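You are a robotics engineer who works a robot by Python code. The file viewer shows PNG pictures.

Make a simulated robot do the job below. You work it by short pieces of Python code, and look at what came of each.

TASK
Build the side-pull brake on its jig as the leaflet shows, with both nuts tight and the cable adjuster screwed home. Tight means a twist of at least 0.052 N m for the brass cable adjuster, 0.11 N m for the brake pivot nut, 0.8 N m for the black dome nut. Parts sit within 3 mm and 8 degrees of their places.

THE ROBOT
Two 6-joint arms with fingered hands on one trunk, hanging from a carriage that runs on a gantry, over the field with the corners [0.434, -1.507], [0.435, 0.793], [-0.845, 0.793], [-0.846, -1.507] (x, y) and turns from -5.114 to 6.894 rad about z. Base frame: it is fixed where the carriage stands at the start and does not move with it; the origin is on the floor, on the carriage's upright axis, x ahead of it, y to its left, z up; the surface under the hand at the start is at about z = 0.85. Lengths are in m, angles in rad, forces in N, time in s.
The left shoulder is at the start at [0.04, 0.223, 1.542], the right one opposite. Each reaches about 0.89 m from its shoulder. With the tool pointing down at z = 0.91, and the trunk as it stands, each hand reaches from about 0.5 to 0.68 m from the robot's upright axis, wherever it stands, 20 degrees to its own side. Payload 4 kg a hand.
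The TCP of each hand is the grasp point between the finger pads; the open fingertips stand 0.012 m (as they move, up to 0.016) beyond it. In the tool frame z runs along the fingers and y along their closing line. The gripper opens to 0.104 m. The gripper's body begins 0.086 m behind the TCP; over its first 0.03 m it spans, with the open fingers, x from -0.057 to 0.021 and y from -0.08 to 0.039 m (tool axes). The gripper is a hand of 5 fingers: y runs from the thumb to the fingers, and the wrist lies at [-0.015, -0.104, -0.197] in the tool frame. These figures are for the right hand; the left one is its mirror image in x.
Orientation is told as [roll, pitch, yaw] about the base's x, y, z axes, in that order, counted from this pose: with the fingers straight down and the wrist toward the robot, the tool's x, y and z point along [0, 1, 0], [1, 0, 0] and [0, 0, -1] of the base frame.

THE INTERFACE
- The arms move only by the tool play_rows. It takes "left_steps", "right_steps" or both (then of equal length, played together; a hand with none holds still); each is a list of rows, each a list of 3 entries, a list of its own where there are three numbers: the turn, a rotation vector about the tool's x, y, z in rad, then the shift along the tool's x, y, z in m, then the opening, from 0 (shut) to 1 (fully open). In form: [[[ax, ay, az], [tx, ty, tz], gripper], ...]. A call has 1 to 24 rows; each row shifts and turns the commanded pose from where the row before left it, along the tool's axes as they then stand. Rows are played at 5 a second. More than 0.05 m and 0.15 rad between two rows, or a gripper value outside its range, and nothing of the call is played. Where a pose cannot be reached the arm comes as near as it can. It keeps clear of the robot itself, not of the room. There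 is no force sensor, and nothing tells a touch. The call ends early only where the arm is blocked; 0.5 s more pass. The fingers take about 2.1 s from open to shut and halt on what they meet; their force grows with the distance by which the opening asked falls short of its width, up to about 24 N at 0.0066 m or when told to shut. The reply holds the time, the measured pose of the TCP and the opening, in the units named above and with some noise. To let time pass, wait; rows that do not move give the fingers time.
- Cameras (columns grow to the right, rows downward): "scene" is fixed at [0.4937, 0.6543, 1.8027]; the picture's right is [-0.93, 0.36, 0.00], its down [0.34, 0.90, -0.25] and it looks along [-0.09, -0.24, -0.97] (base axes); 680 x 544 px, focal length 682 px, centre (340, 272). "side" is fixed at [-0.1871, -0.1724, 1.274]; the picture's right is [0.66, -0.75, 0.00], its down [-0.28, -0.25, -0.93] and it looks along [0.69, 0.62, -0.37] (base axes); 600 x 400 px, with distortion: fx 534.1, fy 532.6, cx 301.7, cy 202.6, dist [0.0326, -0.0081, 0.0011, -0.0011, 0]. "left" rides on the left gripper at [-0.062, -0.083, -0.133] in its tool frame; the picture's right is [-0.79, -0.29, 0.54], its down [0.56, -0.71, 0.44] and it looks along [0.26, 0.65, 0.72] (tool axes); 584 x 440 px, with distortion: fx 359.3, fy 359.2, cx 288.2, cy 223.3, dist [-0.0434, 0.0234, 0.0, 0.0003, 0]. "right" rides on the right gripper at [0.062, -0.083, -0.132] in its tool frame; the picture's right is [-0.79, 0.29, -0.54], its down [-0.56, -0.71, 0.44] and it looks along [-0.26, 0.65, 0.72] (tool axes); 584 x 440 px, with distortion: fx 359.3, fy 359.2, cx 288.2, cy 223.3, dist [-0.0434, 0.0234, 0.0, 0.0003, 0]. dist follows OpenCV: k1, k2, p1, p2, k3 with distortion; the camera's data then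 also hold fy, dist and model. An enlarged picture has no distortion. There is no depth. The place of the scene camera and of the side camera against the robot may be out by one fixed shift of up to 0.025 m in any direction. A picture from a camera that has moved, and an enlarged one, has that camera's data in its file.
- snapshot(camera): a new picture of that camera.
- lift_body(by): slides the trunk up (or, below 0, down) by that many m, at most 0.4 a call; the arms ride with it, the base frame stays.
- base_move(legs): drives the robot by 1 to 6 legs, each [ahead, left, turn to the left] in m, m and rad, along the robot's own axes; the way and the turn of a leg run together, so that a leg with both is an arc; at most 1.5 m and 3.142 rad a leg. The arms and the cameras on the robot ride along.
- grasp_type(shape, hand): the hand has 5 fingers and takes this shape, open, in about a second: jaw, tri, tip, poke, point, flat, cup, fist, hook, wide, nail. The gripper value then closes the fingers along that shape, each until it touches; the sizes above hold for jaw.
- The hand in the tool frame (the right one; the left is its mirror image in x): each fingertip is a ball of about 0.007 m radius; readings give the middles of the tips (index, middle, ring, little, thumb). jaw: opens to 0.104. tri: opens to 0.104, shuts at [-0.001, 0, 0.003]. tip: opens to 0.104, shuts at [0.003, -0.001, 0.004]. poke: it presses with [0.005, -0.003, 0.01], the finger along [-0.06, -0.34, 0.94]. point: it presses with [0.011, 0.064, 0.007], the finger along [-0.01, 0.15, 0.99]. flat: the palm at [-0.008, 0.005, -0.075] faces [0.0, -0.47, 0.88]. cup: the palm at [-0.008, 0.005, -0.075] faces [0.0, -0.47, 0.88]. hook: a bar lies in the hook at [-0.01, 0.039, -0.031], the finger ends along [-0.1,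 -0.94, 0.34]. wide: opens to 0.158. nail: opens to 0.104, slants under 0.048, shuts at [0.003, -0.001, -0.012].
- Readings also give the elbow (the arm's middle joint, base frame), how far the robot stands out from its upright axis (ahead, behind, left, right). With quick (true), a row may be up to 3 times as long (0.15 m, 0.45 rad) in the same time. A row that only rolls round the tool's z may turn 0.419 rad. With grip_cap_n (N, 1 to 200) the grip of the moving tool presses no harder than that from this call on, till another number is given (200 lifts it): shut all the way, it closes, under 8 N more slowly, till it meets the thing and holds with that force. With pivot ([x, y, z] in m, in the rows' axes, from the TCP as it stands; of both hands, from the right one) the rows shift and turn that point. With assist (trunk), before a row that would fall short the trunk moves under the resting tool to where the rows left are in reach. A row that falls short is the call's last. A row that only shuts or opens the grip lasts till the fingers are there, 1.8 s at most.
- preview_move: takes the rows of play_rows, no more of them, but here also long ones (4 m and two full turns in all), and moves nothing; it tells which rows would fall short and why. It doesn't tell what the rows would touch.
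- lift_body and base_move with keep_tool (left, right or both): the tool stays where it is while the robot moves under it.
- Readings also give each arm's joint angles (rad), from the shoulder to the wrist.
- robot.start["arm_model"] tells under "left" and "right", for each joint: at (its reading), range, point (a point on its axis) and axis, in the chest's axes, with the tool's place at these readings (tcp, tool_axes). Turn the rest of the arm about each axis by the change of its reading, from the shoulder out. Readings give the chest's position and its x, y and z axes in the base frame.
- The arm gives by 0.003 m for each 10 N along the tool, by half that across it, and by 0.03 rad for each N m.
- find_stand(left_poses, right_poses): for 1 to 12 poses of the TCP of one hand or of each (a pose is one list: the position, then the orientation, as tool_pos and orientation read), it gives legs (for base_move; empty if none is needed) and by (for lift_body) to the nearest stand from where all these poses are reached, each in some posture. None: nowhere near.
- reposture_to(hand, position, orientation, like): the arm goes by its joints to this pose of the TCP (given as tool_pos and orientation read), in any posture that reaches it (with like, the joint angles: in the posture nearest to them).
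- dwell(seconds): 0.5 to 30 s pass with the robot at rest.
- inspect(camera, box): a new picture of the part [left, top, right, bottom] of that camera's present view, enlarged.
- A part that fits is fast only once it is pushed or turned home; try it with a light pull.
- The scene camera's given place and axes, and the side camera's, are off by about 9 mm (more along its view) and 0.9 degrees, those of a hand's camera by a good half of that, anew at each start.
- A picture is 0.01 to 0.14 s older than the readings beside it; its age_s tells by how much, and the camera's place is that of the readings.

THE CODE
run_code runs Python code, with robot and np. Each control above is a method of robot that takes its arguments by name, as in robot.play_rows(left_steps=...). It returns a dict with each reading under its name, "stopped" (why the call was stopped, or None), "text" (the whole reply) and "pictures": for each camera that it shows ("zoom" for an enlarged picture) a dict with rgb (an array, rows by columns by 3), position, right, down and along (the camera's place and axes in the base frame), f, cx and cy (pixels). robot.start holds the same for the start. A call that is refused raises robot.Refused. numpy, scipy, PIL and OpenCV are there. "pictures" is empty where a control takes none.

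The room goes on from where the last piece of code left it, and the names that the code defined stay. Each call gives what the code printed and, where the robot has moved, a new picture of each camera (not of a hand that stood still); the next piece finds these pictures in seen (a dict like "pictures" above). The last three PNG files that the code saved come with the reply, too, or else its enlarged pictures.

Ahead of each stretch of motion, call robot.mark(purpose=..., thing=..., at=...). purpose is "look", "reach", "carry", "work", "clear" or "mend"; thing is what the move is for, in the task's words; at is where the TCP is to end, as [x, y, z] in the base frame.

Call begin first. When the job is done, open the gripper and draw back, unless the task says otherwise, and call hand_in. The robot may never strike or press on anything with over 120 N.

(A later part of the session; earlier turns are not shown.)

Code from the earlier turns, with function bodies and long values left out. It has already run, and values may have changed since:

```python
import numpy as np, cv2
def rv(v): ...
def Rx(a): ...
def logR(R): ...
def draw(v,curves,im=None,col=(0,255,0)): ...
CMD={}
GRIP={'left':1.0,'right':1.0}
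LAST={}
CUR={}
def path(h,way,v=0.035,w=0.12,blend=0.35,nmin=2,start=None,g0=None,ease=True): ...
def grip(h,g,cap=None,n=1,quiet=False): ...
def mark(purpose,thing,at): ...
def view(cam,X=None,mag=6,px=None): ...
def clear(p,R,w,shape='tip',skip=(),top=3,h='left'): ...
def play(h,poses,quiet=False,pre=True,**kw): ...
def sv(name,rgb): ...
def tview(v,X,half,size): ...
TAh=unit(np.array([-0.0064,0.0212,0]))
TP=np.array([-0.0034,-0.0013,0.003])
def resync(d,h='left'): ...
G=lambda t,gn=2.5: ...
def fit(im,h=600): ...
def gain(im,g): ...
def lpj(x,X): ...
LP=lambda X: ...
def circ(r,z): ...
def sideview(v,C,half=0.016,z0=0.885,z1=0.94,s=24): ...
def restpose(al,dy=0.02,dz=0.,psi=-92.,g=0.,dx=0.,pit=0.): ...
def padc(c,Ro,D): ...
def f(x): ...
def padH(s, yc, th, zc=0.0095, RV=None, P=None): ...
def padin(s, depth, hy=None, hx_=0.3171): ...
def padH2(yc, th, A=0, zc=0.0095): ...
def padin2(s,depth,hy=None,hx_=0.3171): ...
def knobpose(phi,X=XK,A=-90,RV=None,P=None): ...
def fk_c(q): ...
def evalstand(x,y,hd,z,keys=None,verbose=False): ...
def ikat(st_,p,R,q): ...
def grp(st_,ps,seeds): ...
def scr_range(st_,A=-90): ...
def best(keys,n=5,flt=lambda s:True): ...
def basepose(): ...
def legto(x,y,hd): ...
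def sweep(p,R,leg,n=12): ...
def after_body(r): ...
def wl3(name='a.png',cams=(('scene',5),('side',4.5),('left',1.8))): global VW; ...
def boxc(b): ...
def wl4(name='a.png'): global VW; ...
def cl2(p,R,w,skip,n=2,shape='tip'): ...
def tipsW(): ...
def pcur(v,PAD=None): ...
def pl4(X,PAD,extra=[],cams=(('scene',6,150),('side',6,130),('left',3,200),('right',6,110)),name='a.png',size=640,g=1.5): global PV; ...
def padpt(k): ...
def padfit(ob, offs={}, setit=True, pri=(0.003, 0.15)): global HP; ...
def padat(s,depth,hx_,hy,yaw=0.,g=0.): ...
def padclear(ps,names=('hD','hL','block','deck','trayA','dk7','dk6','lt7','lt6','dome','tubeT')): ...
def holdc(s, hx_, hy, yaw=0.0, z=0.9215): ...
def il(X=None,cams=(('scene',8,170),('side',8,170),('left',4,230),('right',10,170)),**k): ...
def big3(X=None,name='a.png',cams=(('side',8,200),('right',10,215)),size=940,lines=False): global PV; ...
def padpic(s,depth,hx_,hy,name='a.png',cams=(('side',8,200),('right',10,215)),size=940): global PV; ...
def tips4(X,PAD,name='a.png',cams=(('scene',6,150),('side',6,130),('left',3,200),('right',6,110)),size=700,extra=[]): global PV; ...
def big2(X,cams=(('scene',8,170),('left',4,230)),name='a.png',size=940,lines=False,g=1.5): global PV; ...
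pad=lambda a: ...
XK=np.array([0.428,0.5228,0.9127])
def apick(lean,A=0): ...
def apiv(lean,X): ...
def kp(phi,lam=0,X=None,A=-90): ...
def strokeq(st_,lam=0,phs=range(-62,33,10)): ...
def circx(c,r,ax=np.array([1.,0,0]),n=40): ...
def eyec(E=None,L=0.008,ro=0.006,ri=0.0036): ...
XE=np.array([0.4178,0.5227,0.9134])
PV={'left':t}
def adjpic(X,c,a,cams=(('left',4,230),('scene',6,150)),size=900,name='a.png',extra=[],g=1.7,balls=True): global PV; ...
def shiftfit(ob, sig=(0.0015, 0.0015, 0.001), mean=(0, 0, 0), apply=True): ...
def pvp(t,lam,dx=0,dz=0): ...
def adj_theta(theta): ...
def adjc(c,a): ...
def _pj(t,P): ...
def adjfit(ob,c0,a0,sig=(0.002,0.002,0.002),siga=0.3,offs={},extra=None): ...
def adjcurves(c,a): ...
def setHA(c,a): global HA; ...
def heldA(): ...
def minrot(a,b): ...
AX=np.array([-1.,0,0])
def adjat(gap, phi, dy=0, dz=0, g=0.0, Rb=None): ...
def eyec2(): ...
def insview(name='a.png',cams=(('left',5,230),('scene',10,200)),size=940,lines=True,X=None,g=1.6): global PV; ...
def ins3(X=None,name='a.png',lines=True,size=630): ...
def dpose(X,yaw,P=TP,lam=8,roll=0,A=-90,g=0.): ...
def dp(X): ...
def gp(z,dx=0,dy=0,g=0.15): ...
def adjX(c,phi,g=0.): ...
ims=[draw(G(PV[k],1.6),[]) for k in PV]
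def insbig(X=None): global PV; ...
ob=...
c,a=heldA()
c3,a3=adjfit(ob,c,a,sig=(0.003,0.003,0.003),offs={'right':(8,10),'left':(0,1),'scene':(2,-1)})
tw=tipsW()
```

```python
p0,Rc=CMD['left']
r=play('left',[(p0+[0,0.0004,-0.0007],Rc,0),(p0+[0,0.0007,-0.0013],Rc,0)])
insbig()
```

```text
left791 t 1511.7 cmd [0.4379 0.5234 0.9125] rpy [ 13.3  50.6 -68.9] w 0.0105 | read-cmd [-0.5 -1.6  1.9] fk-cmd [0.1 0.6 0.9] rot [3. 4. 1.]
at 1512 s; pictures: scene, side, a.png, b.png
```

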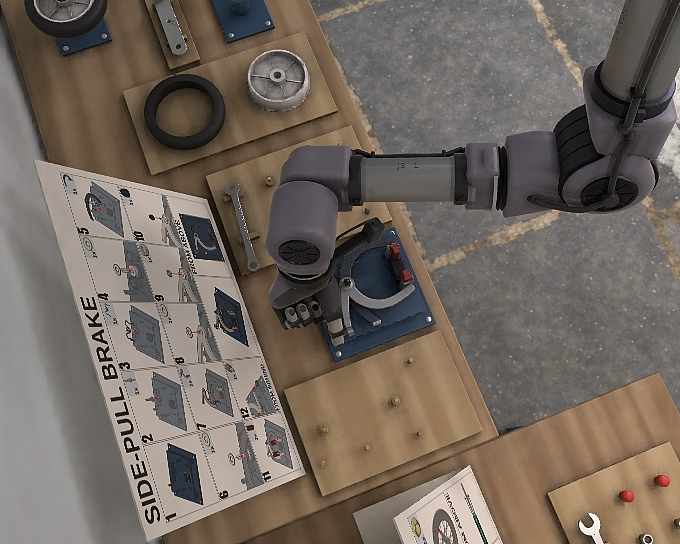

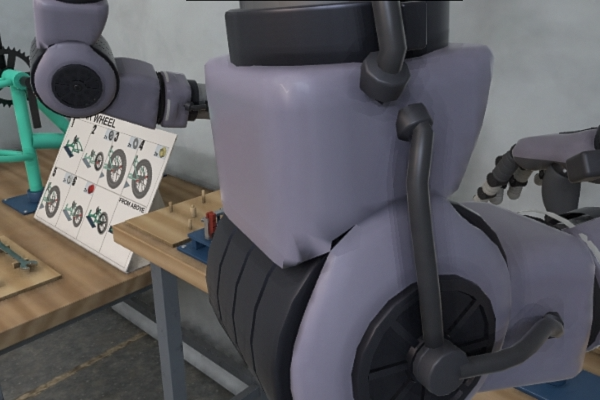

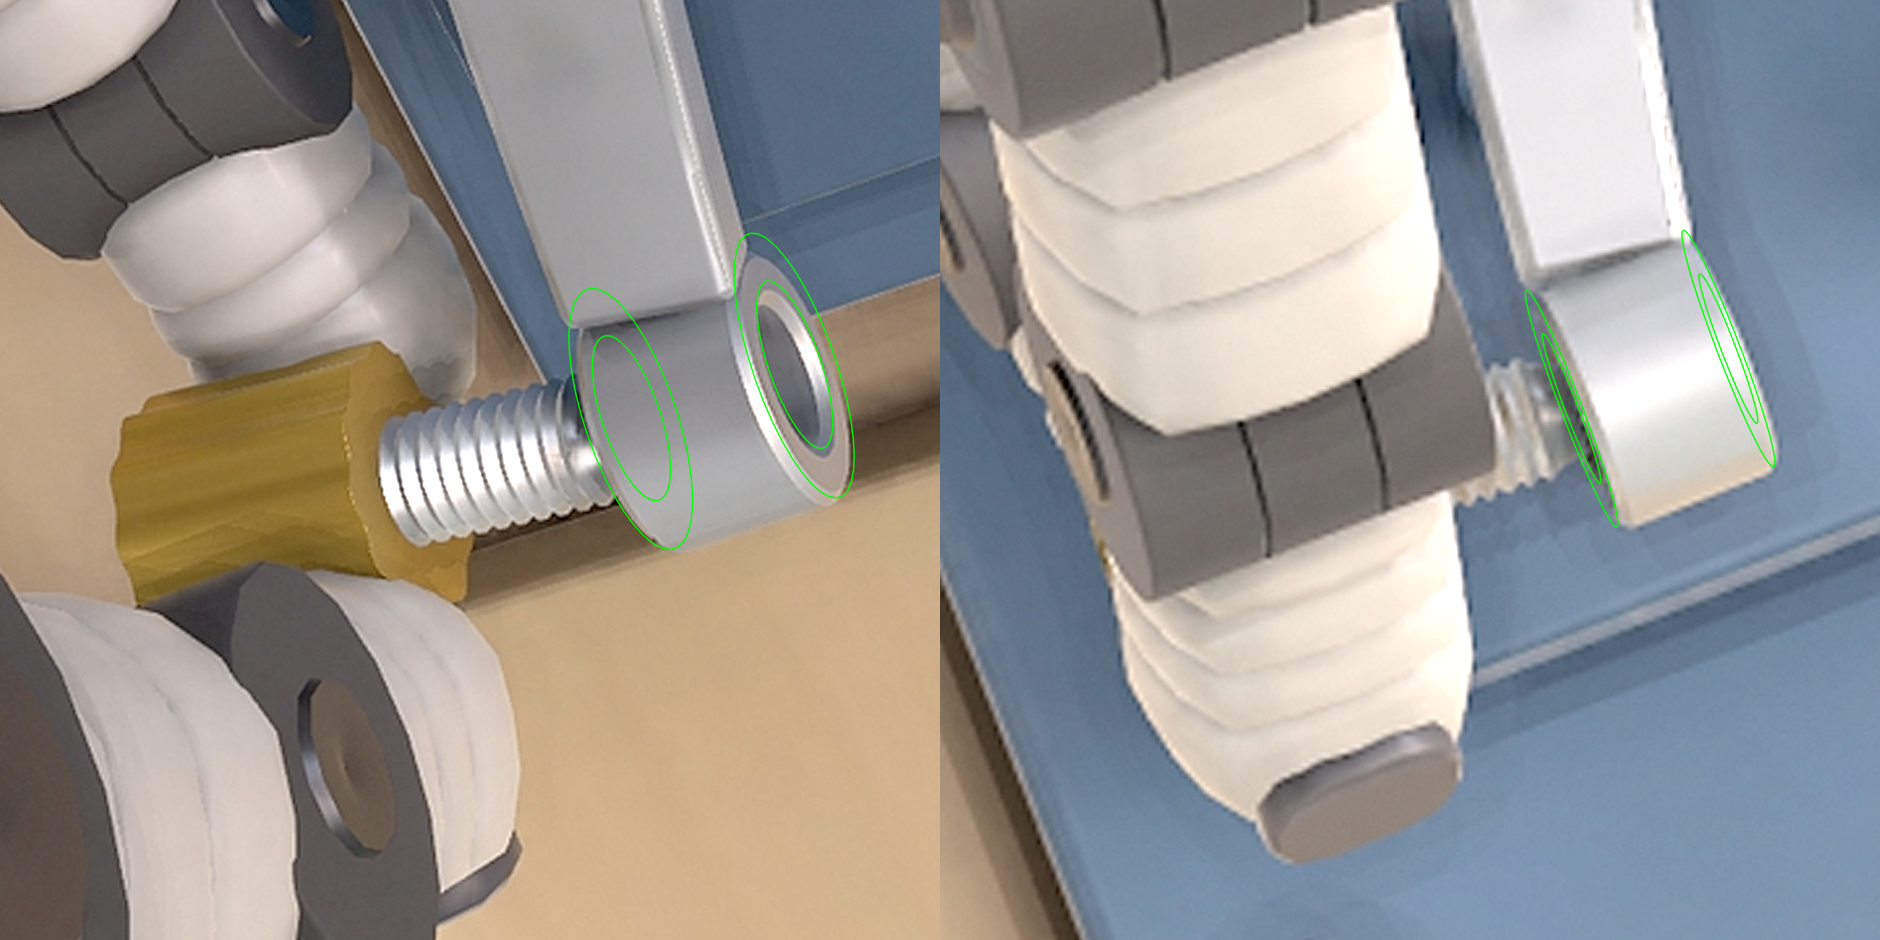

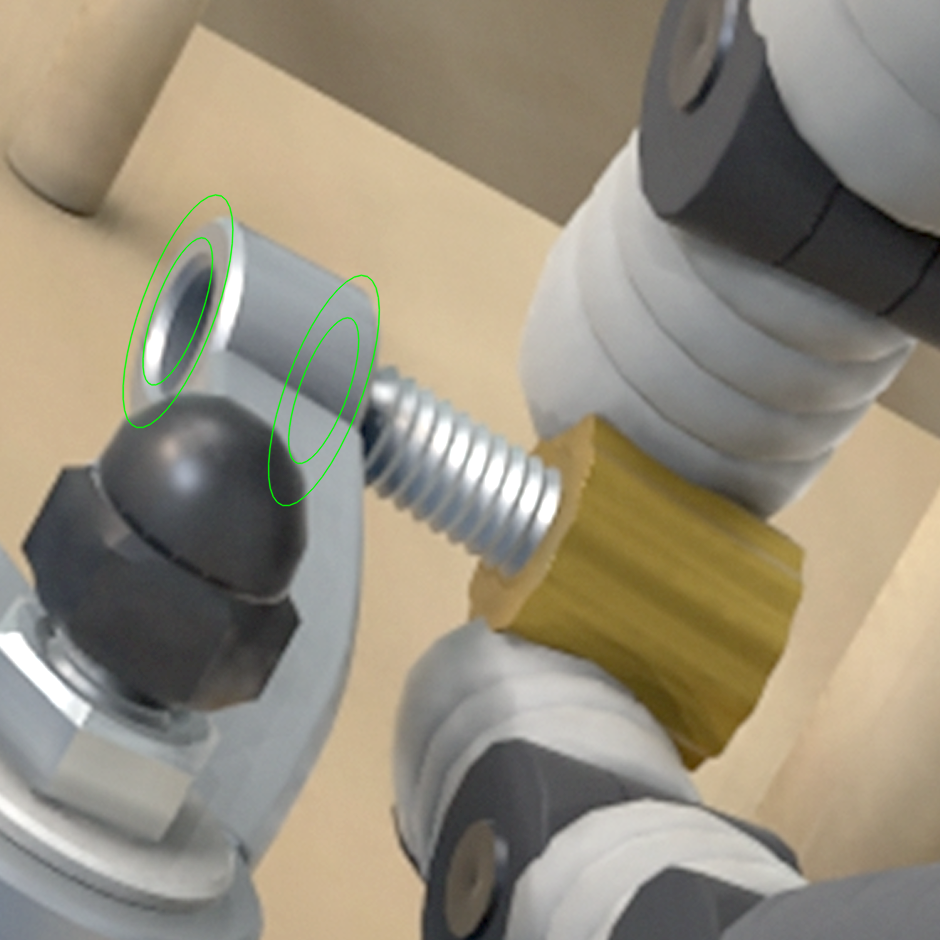

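```python
p0,Rc=CMD['left']
r=play('left',[(p0+[-0.0006,0.0001,0.0],Rc,0),(p0+[-0.0013,0.0002,0.0],Rc,0)])
insbig()
```

```text
left792 t 1512.3 cmd [0.4366 0.5236 0.9125] rpy [ 13.3  50.6 -68.9] w 0.0105 | read-cmd [-0.2 -1.3  1.4] fk-cmd [0.5 0.5 1. ] rot [3. 4. 1.]
at 1512 s; pictures: scene, side, a.png, b.png
```

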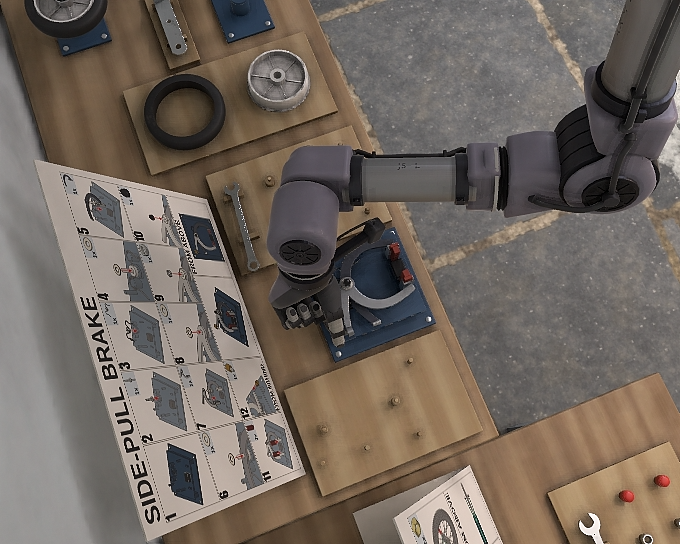

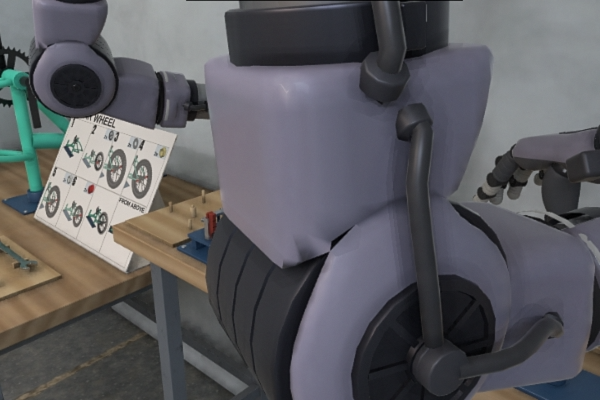

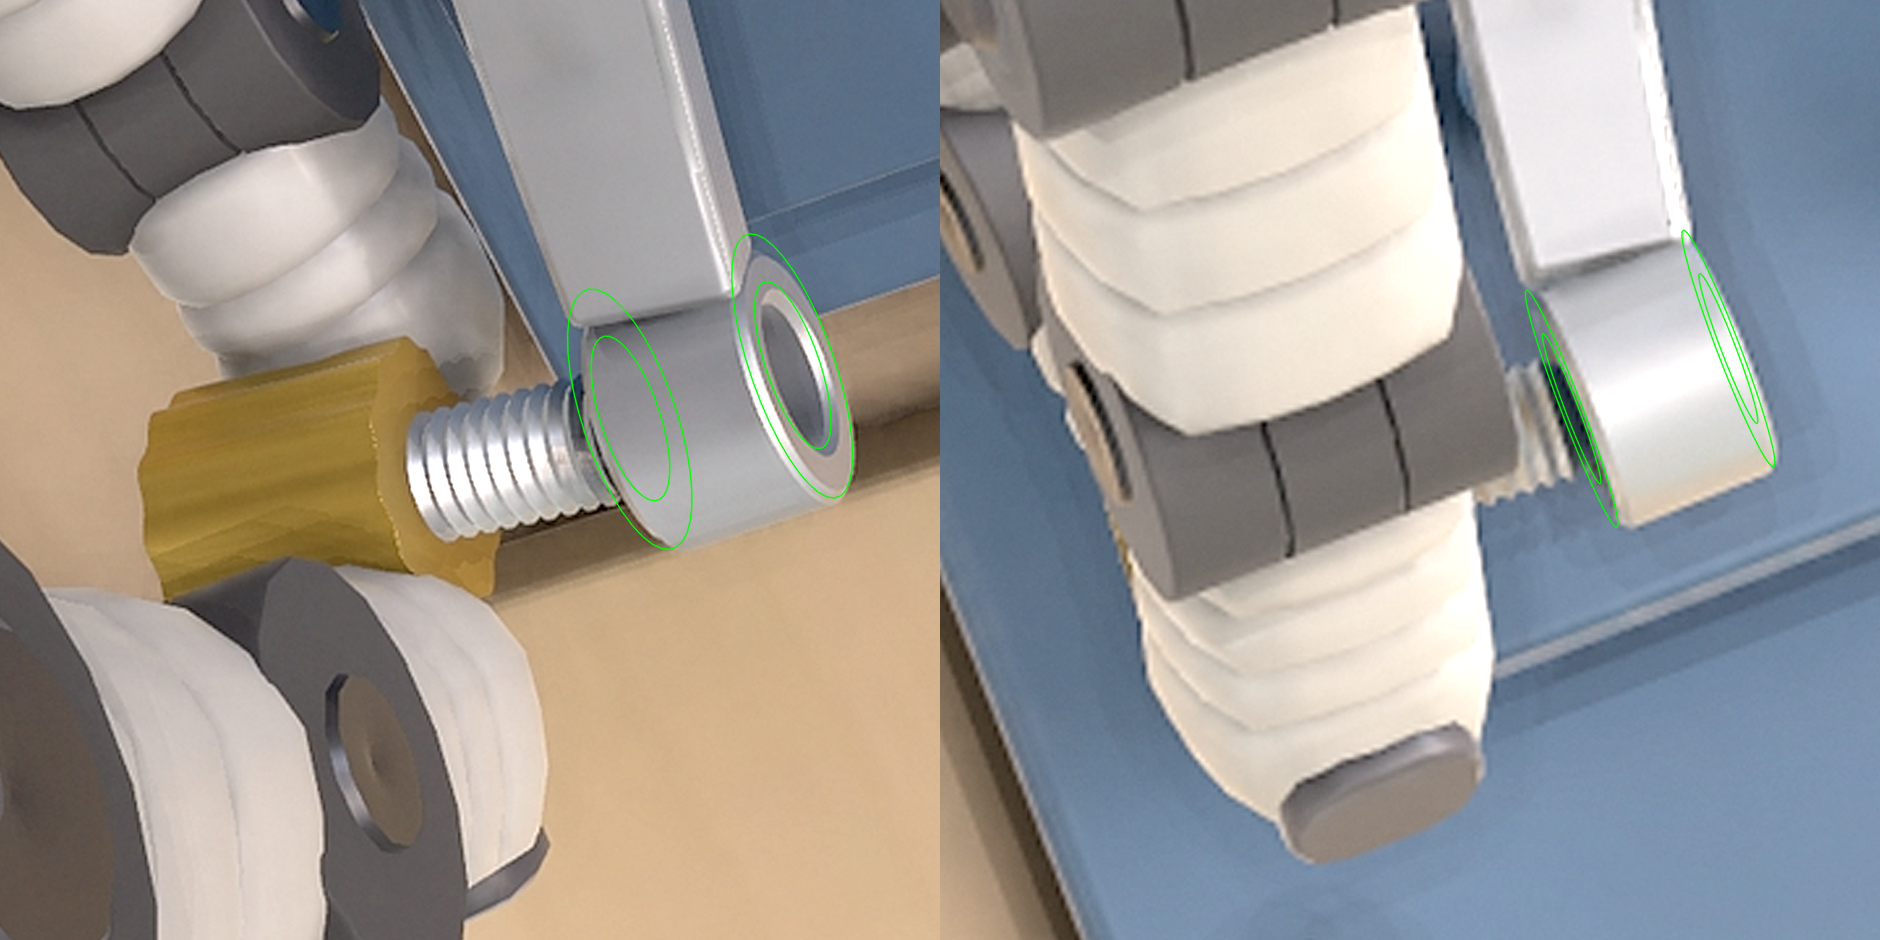

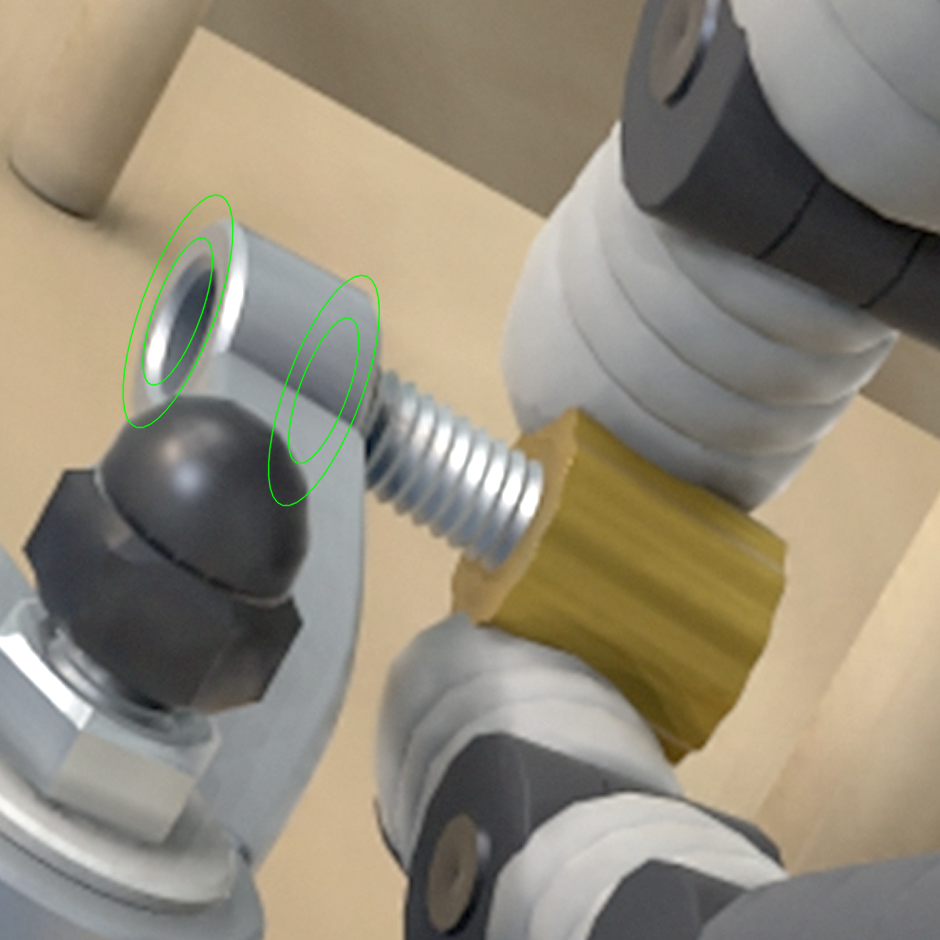

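```python
p0,Rc=CMD['left']
c4=XE+[0.017-0.00135,-0.00085,-0.0003]; a4=a3.copy(); setHA(c4,a4)
Rr=minrot(a4,AX); lr=logR(Rr)
def rot_about(f,adv):
    Rq=rv(lr*f); return (XE+Rq@(p0-XE)+[-adv,0,0],Rq@Rc,0)
r=play('left',[rot_about(0.25,0.0005),rot_about(0.5,0.001),rot_about(0.7,0.0016)])
insbig()
```

```text
left793 t 1513.2 cmd [0.435  0.5245 0.9128] rpy [ 14.7  50.1 -65.4] w 0.0102 | read-cmd [-2.3 -1.1 -0.4] fk-cmd [-0.1 -0.1  0.6] rot [ 0.  4. -2.]
at 1513 s; pictures: scene, left, side, a.png, b.png
```

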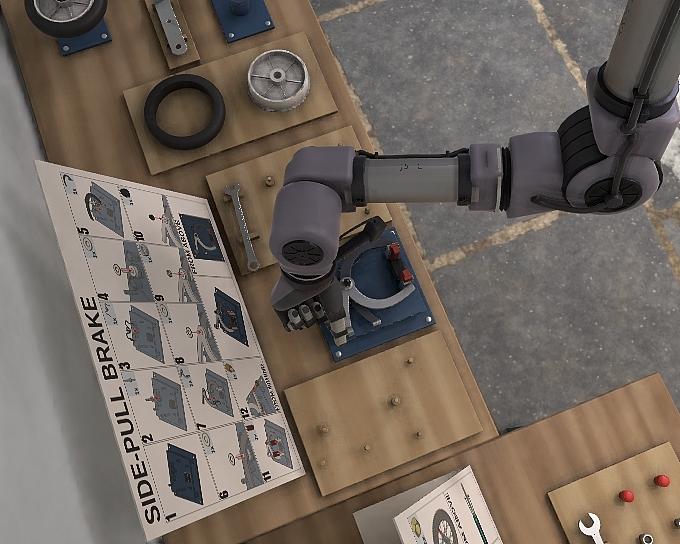

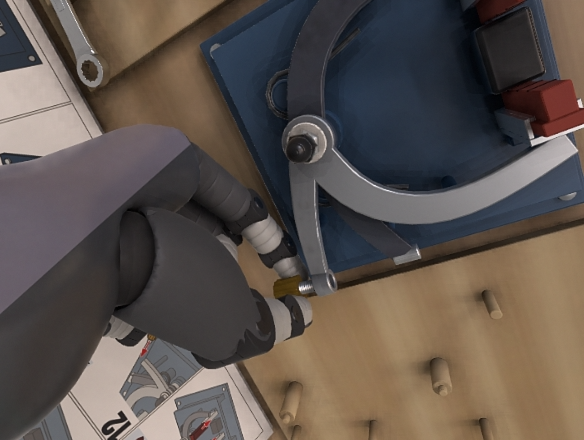

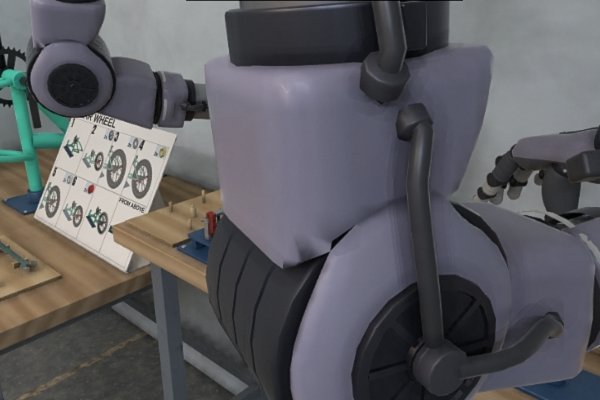

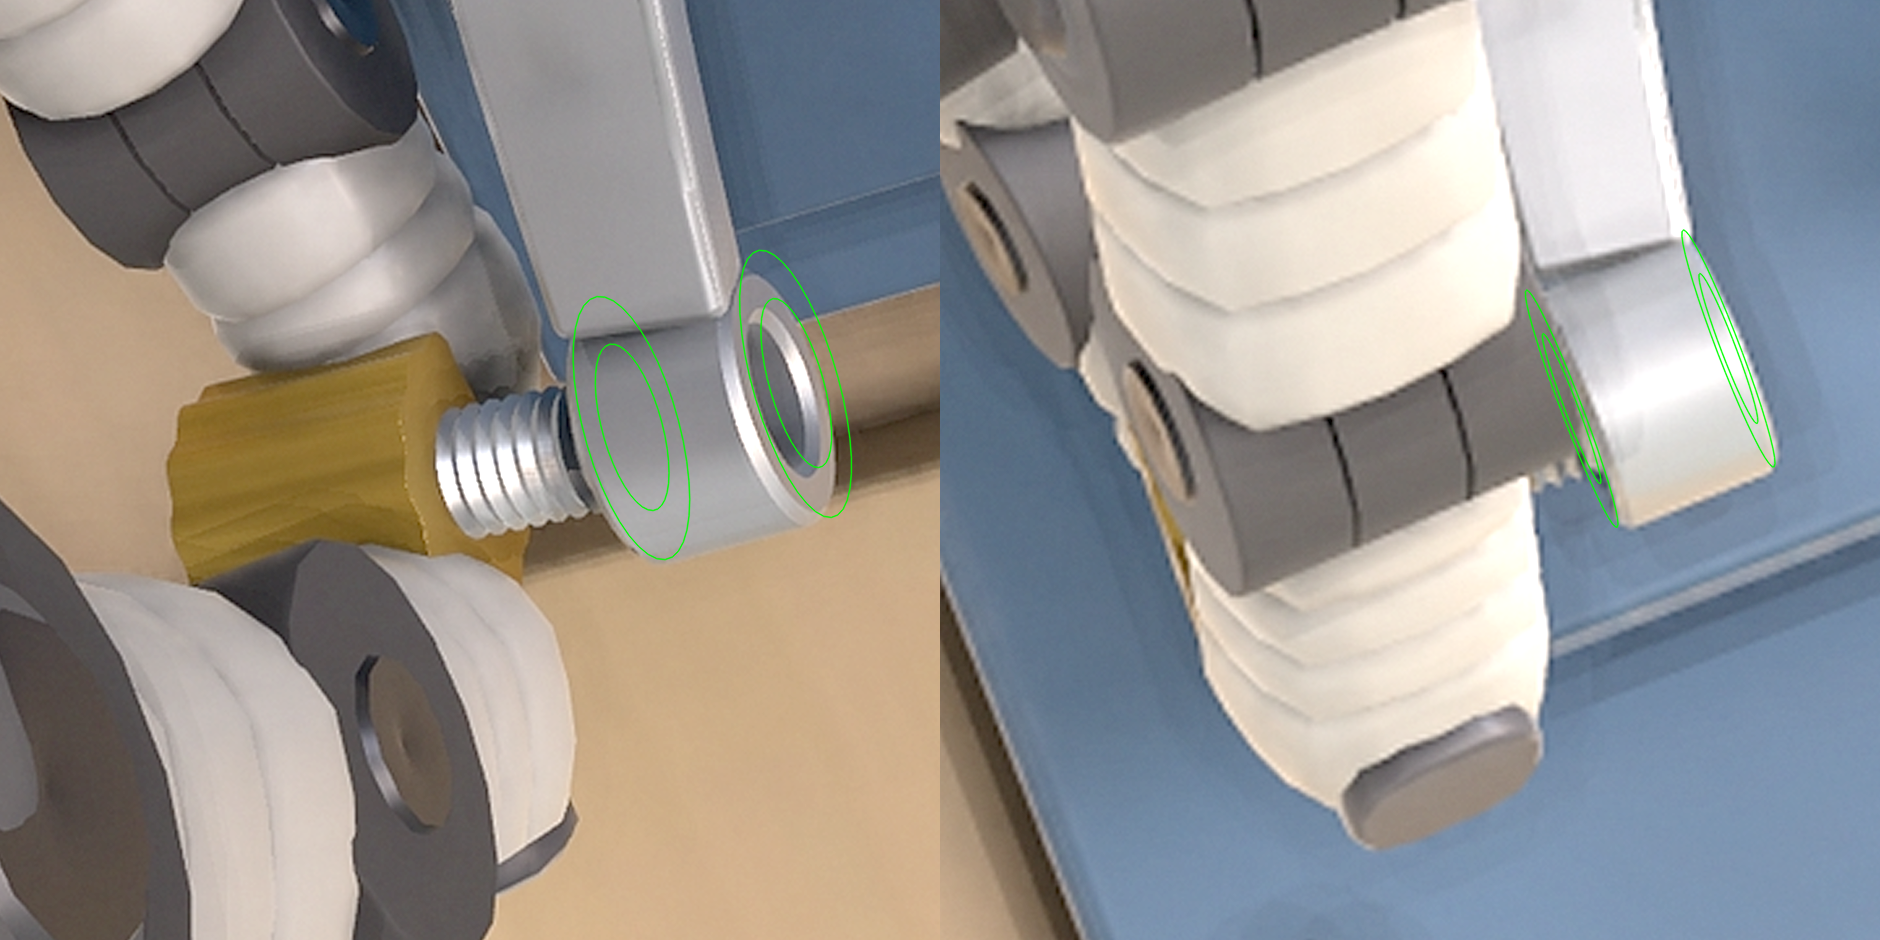

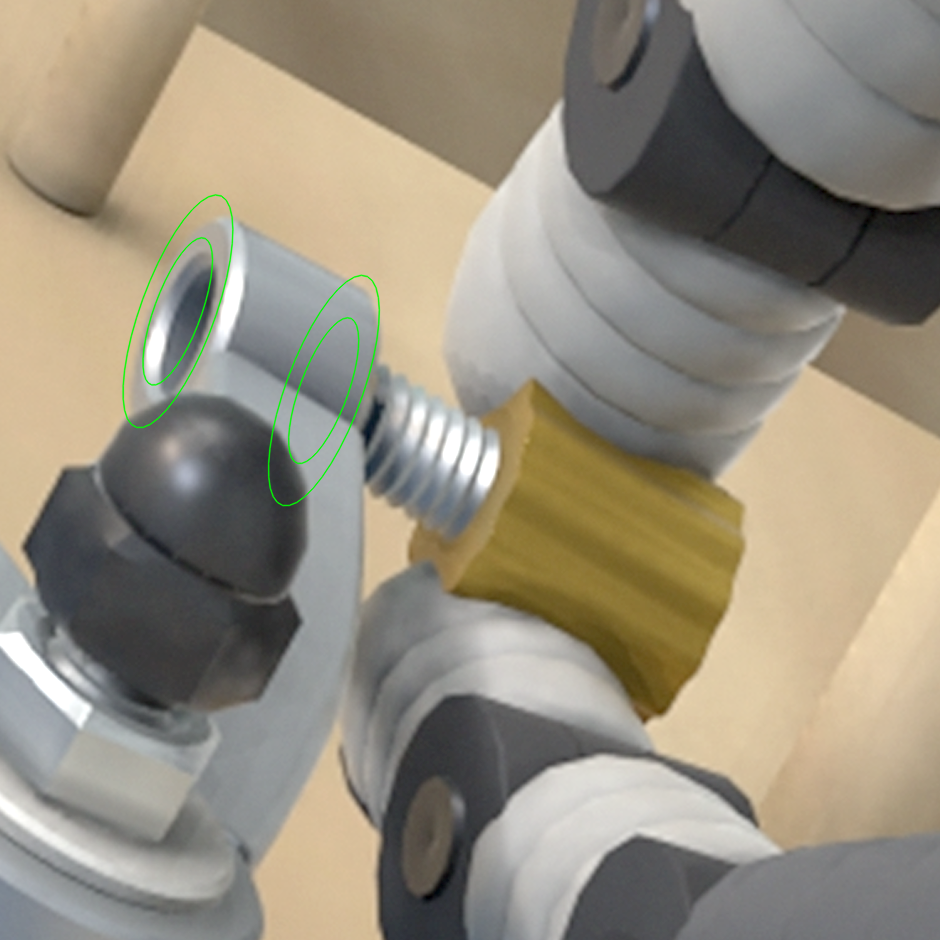

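```python
p0,Rc=CMD['left']
r=play('left',[(p0+[-0.0007,0.0001,0.0],Rc,0),(p0+[-0.0015,0.0002,0.0],Rc,0)])
insbig()
```

```text
left794 t 1514.0 cmd [0.4335 0.5247 0.9128] rpy [ 14.7  50.1 -65.4] w 0.0083 | read-cmd [-1.6 -0.1  0.7] fk-cmd [-0.5  0.3 -0.1] rot [ 0.  4. -2.]
at 1514 s; pictures: scene, side, a.png, b.png
```

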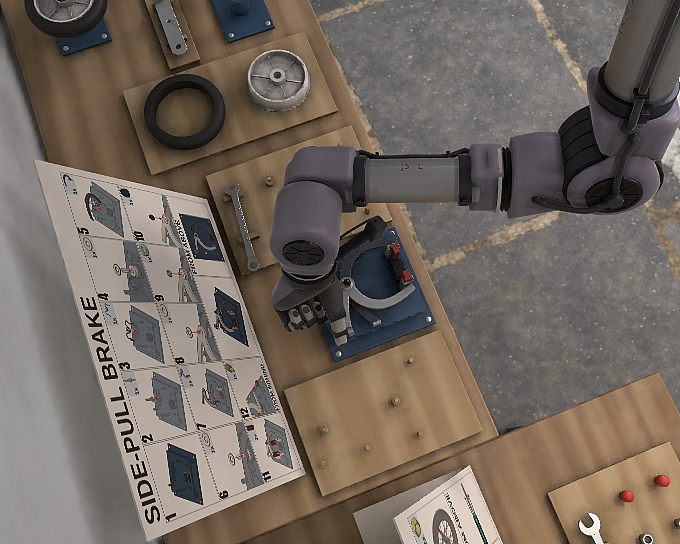

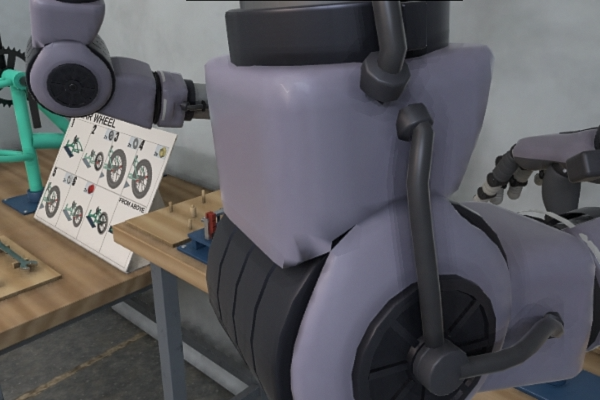

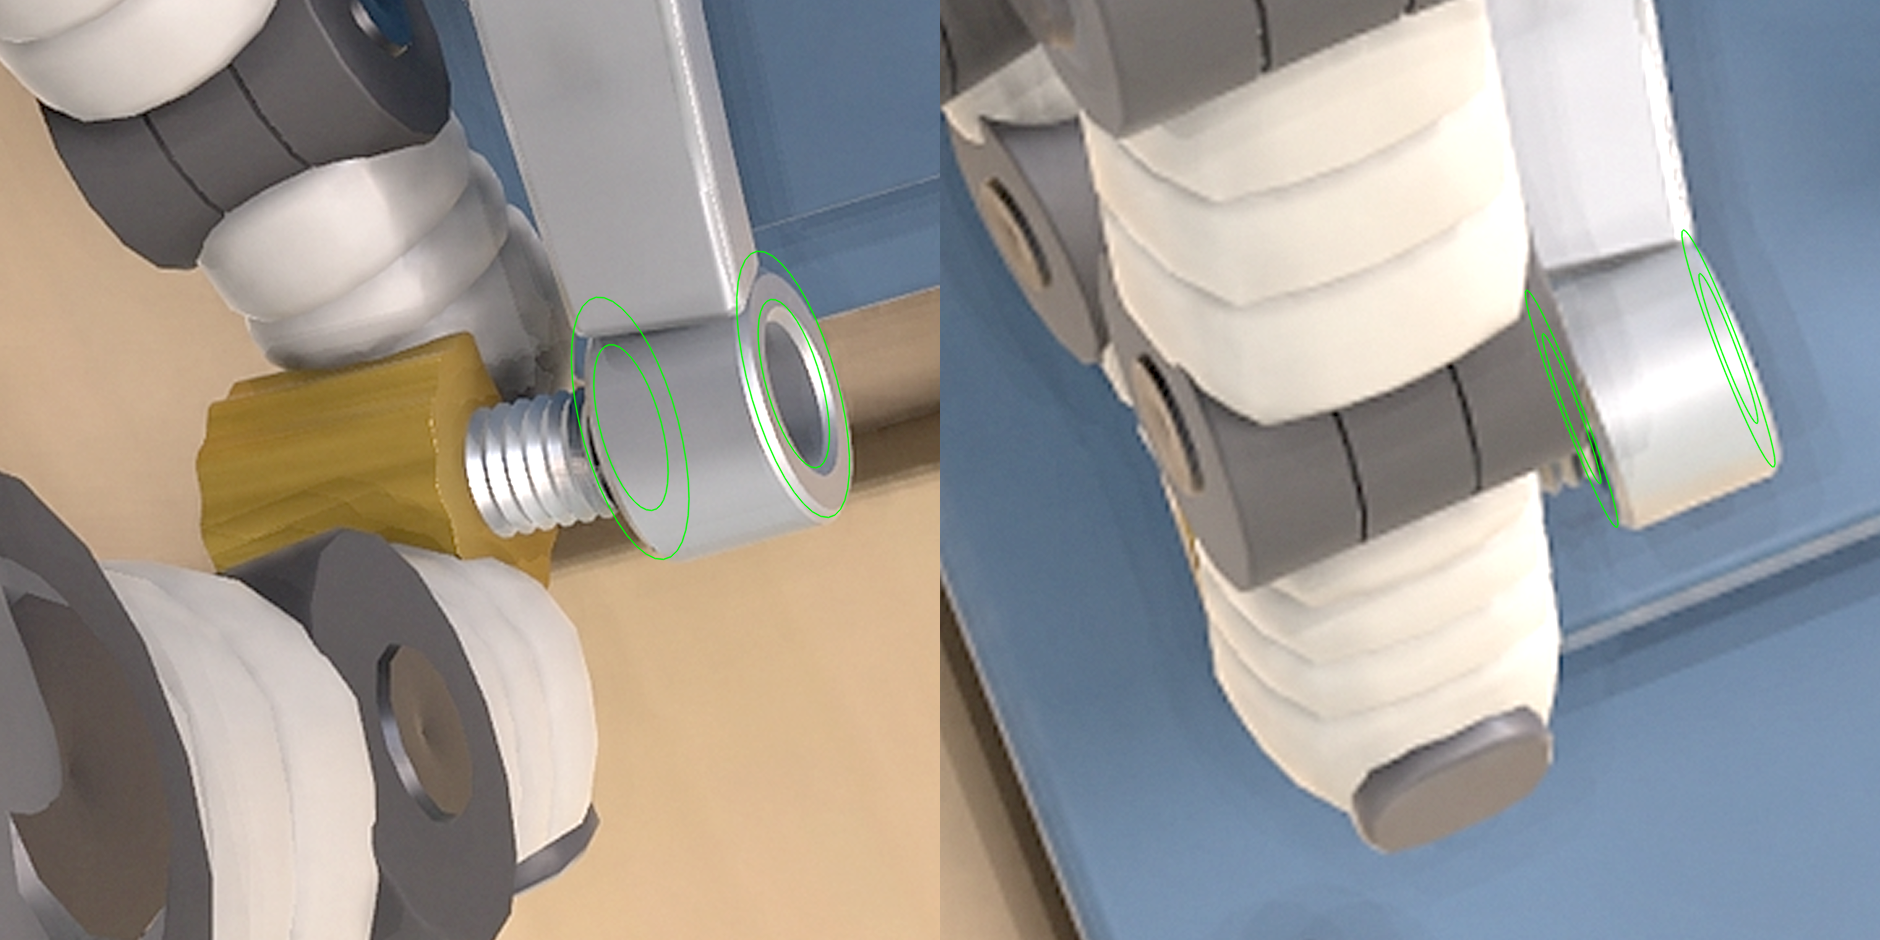

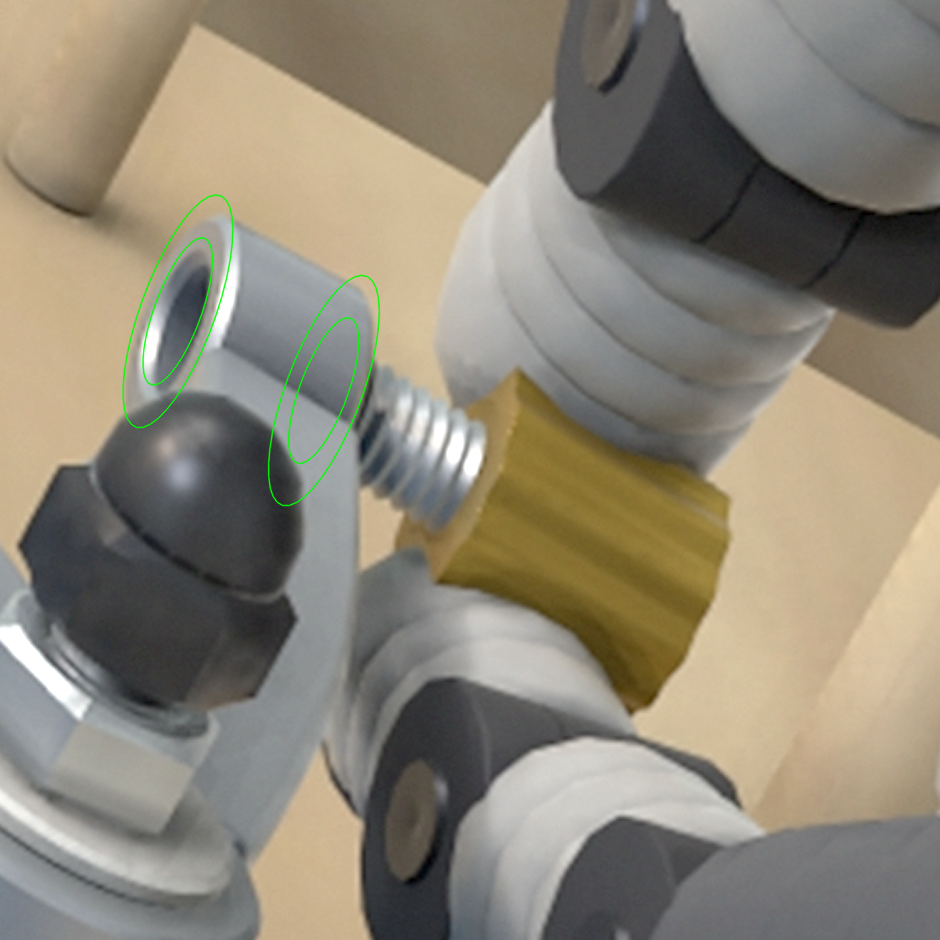

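```python
import inspect as _ins
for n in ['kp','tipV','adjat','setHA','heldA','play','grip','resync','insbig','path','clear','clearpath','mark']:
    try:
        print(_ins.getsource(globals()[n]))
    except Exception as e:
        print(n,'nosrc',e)
print(CMD['left'] if isinstance(CMD,dict) else CMD)
print(CUR if not isinstance(CUR,dict) else {k:(v if not isinstance(v,dict) else '...') for k,v in CUR.items()})
insbig()
```

```text
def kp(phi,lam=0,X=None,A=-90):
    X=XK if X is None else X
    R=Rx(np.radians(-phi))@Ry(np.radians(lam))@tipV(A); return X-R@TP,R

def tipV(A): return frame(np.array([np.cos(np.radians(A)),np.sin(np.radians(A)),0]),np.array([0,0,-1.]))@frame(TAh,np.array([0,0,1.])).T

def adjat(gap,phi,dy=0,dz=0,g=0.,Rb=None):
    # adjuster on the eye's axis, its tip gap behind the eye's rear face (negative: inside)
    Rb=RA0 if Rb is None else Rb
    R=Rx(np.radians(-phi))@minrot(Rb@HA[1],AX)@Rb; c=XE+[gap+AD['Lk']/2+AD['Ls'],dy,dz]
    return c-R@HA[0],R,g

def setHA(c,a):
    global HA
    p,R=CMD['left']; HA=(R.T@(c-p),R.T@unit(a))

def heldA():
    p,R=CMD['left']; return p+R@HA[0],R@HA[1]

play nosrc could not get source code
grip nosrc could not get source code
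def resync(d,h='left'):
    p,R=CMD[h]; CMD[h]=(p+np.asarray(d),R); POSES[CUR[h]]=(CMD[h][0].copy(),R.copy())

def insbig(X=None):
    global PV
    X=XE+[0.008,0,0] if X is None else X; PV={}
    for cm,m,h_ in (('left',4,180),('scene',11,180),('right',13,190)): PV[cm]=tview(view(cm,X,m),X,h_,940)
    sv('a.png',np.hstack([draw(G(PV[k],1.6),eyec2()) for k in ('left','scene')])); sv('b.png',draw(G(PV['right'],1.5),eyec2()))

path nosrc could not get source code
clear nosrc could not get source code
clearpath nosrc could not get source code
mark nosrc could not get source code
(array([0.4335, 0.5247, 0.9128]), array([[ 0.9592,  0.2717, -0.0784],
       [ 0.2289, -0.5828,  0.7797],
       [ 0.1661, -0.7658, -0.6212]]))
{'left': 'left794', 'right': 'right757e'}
at 1514 s; pictures: a.png, b.png
```

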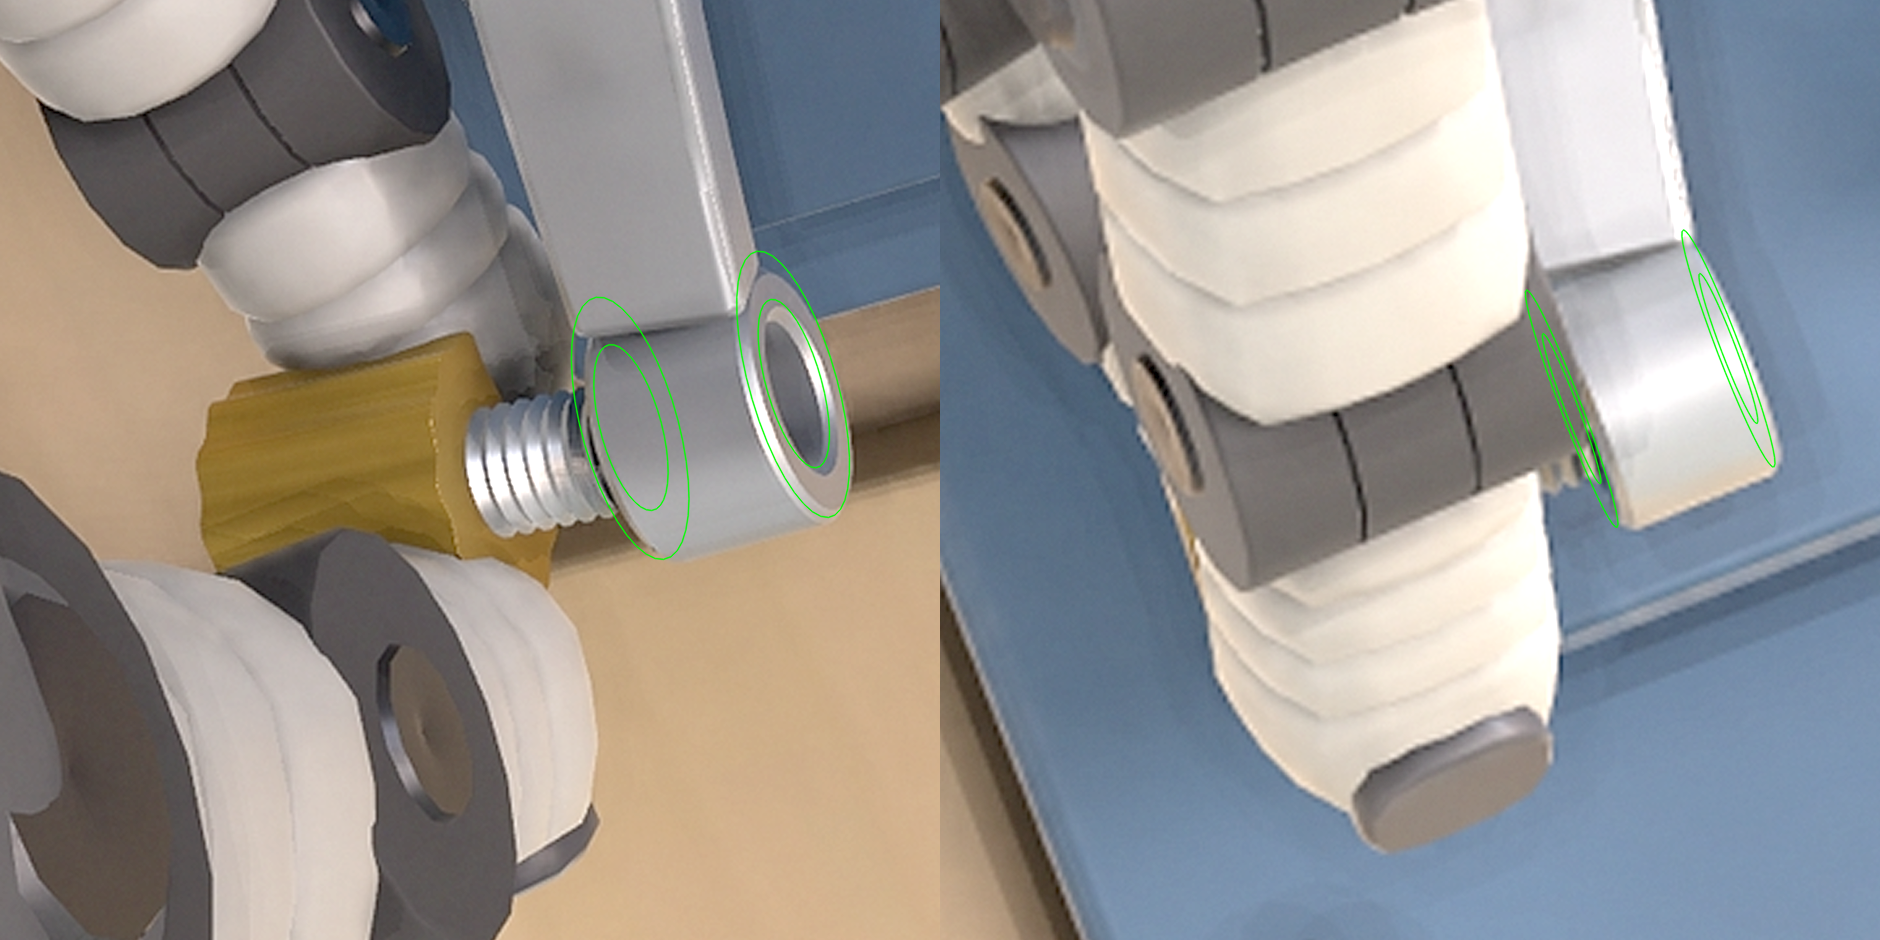

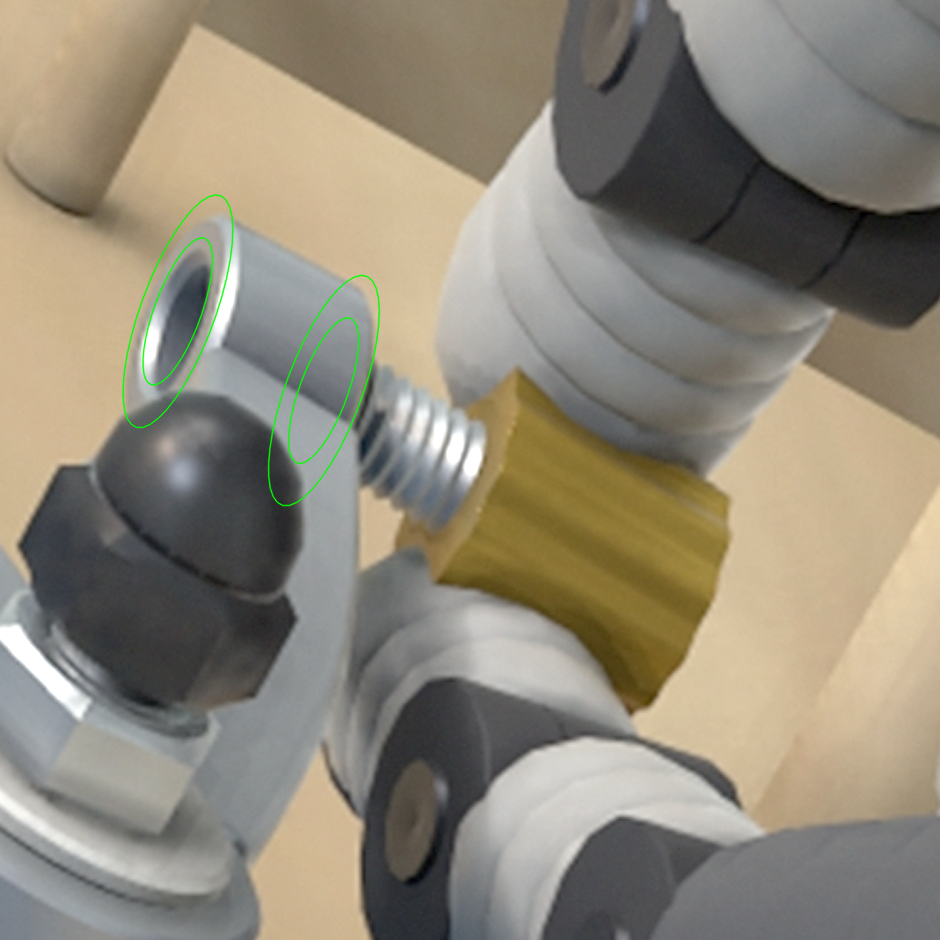

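```python
def aboutE(p,R,dphi,dx=0.,X=None):
    X=XE if X is None else X
    Q=Rx(np.radians(-dphi)); return X+Q@(p-X)+[dx,0,0],Q@R
p0,R0_=CMD['left']
print(tipsW())
print('TP',TP,'TAh',TAh,'XK',XK)
print(LAST['left'].keys() if isinstance(LAST,dict) and 'left' in LAST else type(LAST))
for d in (0,20,40,60,70,80):
    p,R=aboutE(p0,R0_,d,-d/360*0.001)
    print(d,np.round(p,4),clear(p,R,0.0083,'tip'))
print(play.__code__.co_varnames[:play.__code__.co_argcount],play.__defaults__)
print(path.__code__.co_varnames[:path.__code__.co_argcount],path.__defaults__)
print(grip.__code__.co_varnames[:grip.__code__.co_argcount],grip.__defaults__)
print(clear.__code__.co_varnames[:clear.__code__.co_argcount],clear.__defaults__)
print(GRIP)
```

```text
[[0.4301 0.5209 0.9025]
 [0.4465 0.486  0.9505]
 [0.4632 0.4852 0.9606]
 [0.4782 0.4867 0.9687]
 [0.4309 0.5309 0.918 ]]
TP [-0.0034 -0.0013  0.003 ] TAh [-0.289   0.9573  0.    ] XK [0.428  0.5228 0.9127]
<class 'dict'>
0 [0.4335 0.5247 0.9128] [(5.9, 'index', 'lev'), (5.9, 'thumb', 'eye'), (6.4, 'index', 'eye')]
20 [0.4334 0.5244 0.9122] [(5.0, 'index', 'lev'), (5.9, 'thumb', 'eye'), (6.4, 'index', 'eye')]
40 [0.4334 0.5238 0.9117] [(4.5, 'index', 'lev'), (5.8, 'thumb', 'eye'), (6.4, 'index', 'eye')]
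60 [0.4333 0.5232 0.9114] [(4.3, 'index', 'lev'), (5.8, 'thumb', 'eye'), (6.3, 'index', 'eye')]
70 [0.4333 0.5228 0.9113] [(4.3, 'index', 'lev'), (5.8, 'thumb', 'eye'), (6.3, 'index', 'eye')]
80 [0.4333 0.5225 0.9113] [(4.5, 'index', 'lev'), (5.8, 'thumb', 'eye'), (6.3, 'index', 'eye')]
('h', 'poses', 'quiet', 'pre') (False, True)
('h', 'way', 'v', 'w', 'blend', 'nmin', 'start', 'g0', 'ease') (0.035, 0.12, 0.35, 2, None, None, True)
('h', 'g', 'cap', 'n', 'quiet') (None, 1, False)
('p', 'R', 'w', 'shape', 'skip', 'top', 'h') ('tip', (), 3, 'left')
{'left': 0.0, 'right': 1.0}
at 1514 s; pictures: none, as the robot has not moved
```

```python
ps=[(*aboutE(p0,R0_,d,-d/360*0.001-0.0002*min(1,d/15)),0.) for d in np.linspace(0,45,9)[1:]]
mark('work','brass cable adjuster',ps[-1][0])
r=play('left',ps)
print(tipsW()[[0,4]])
insbig()
```

```text
left795 t 1516.0 cmd [0.4332 0.5237 0.9116] rpy [ -2.4   7.4 -74.3] w 0.0068 | read-cmd [-0.5  0.2  0.5] fk-cmd [ 0.7 -0.3  0.7] rot [-0. -3. -4.] 
[[0.4293 0.5145 0.9073]
 [0.4321 0.5319 0.9118]]
at 1516 s; pictures: scene, left, side, a.png, b.png
```

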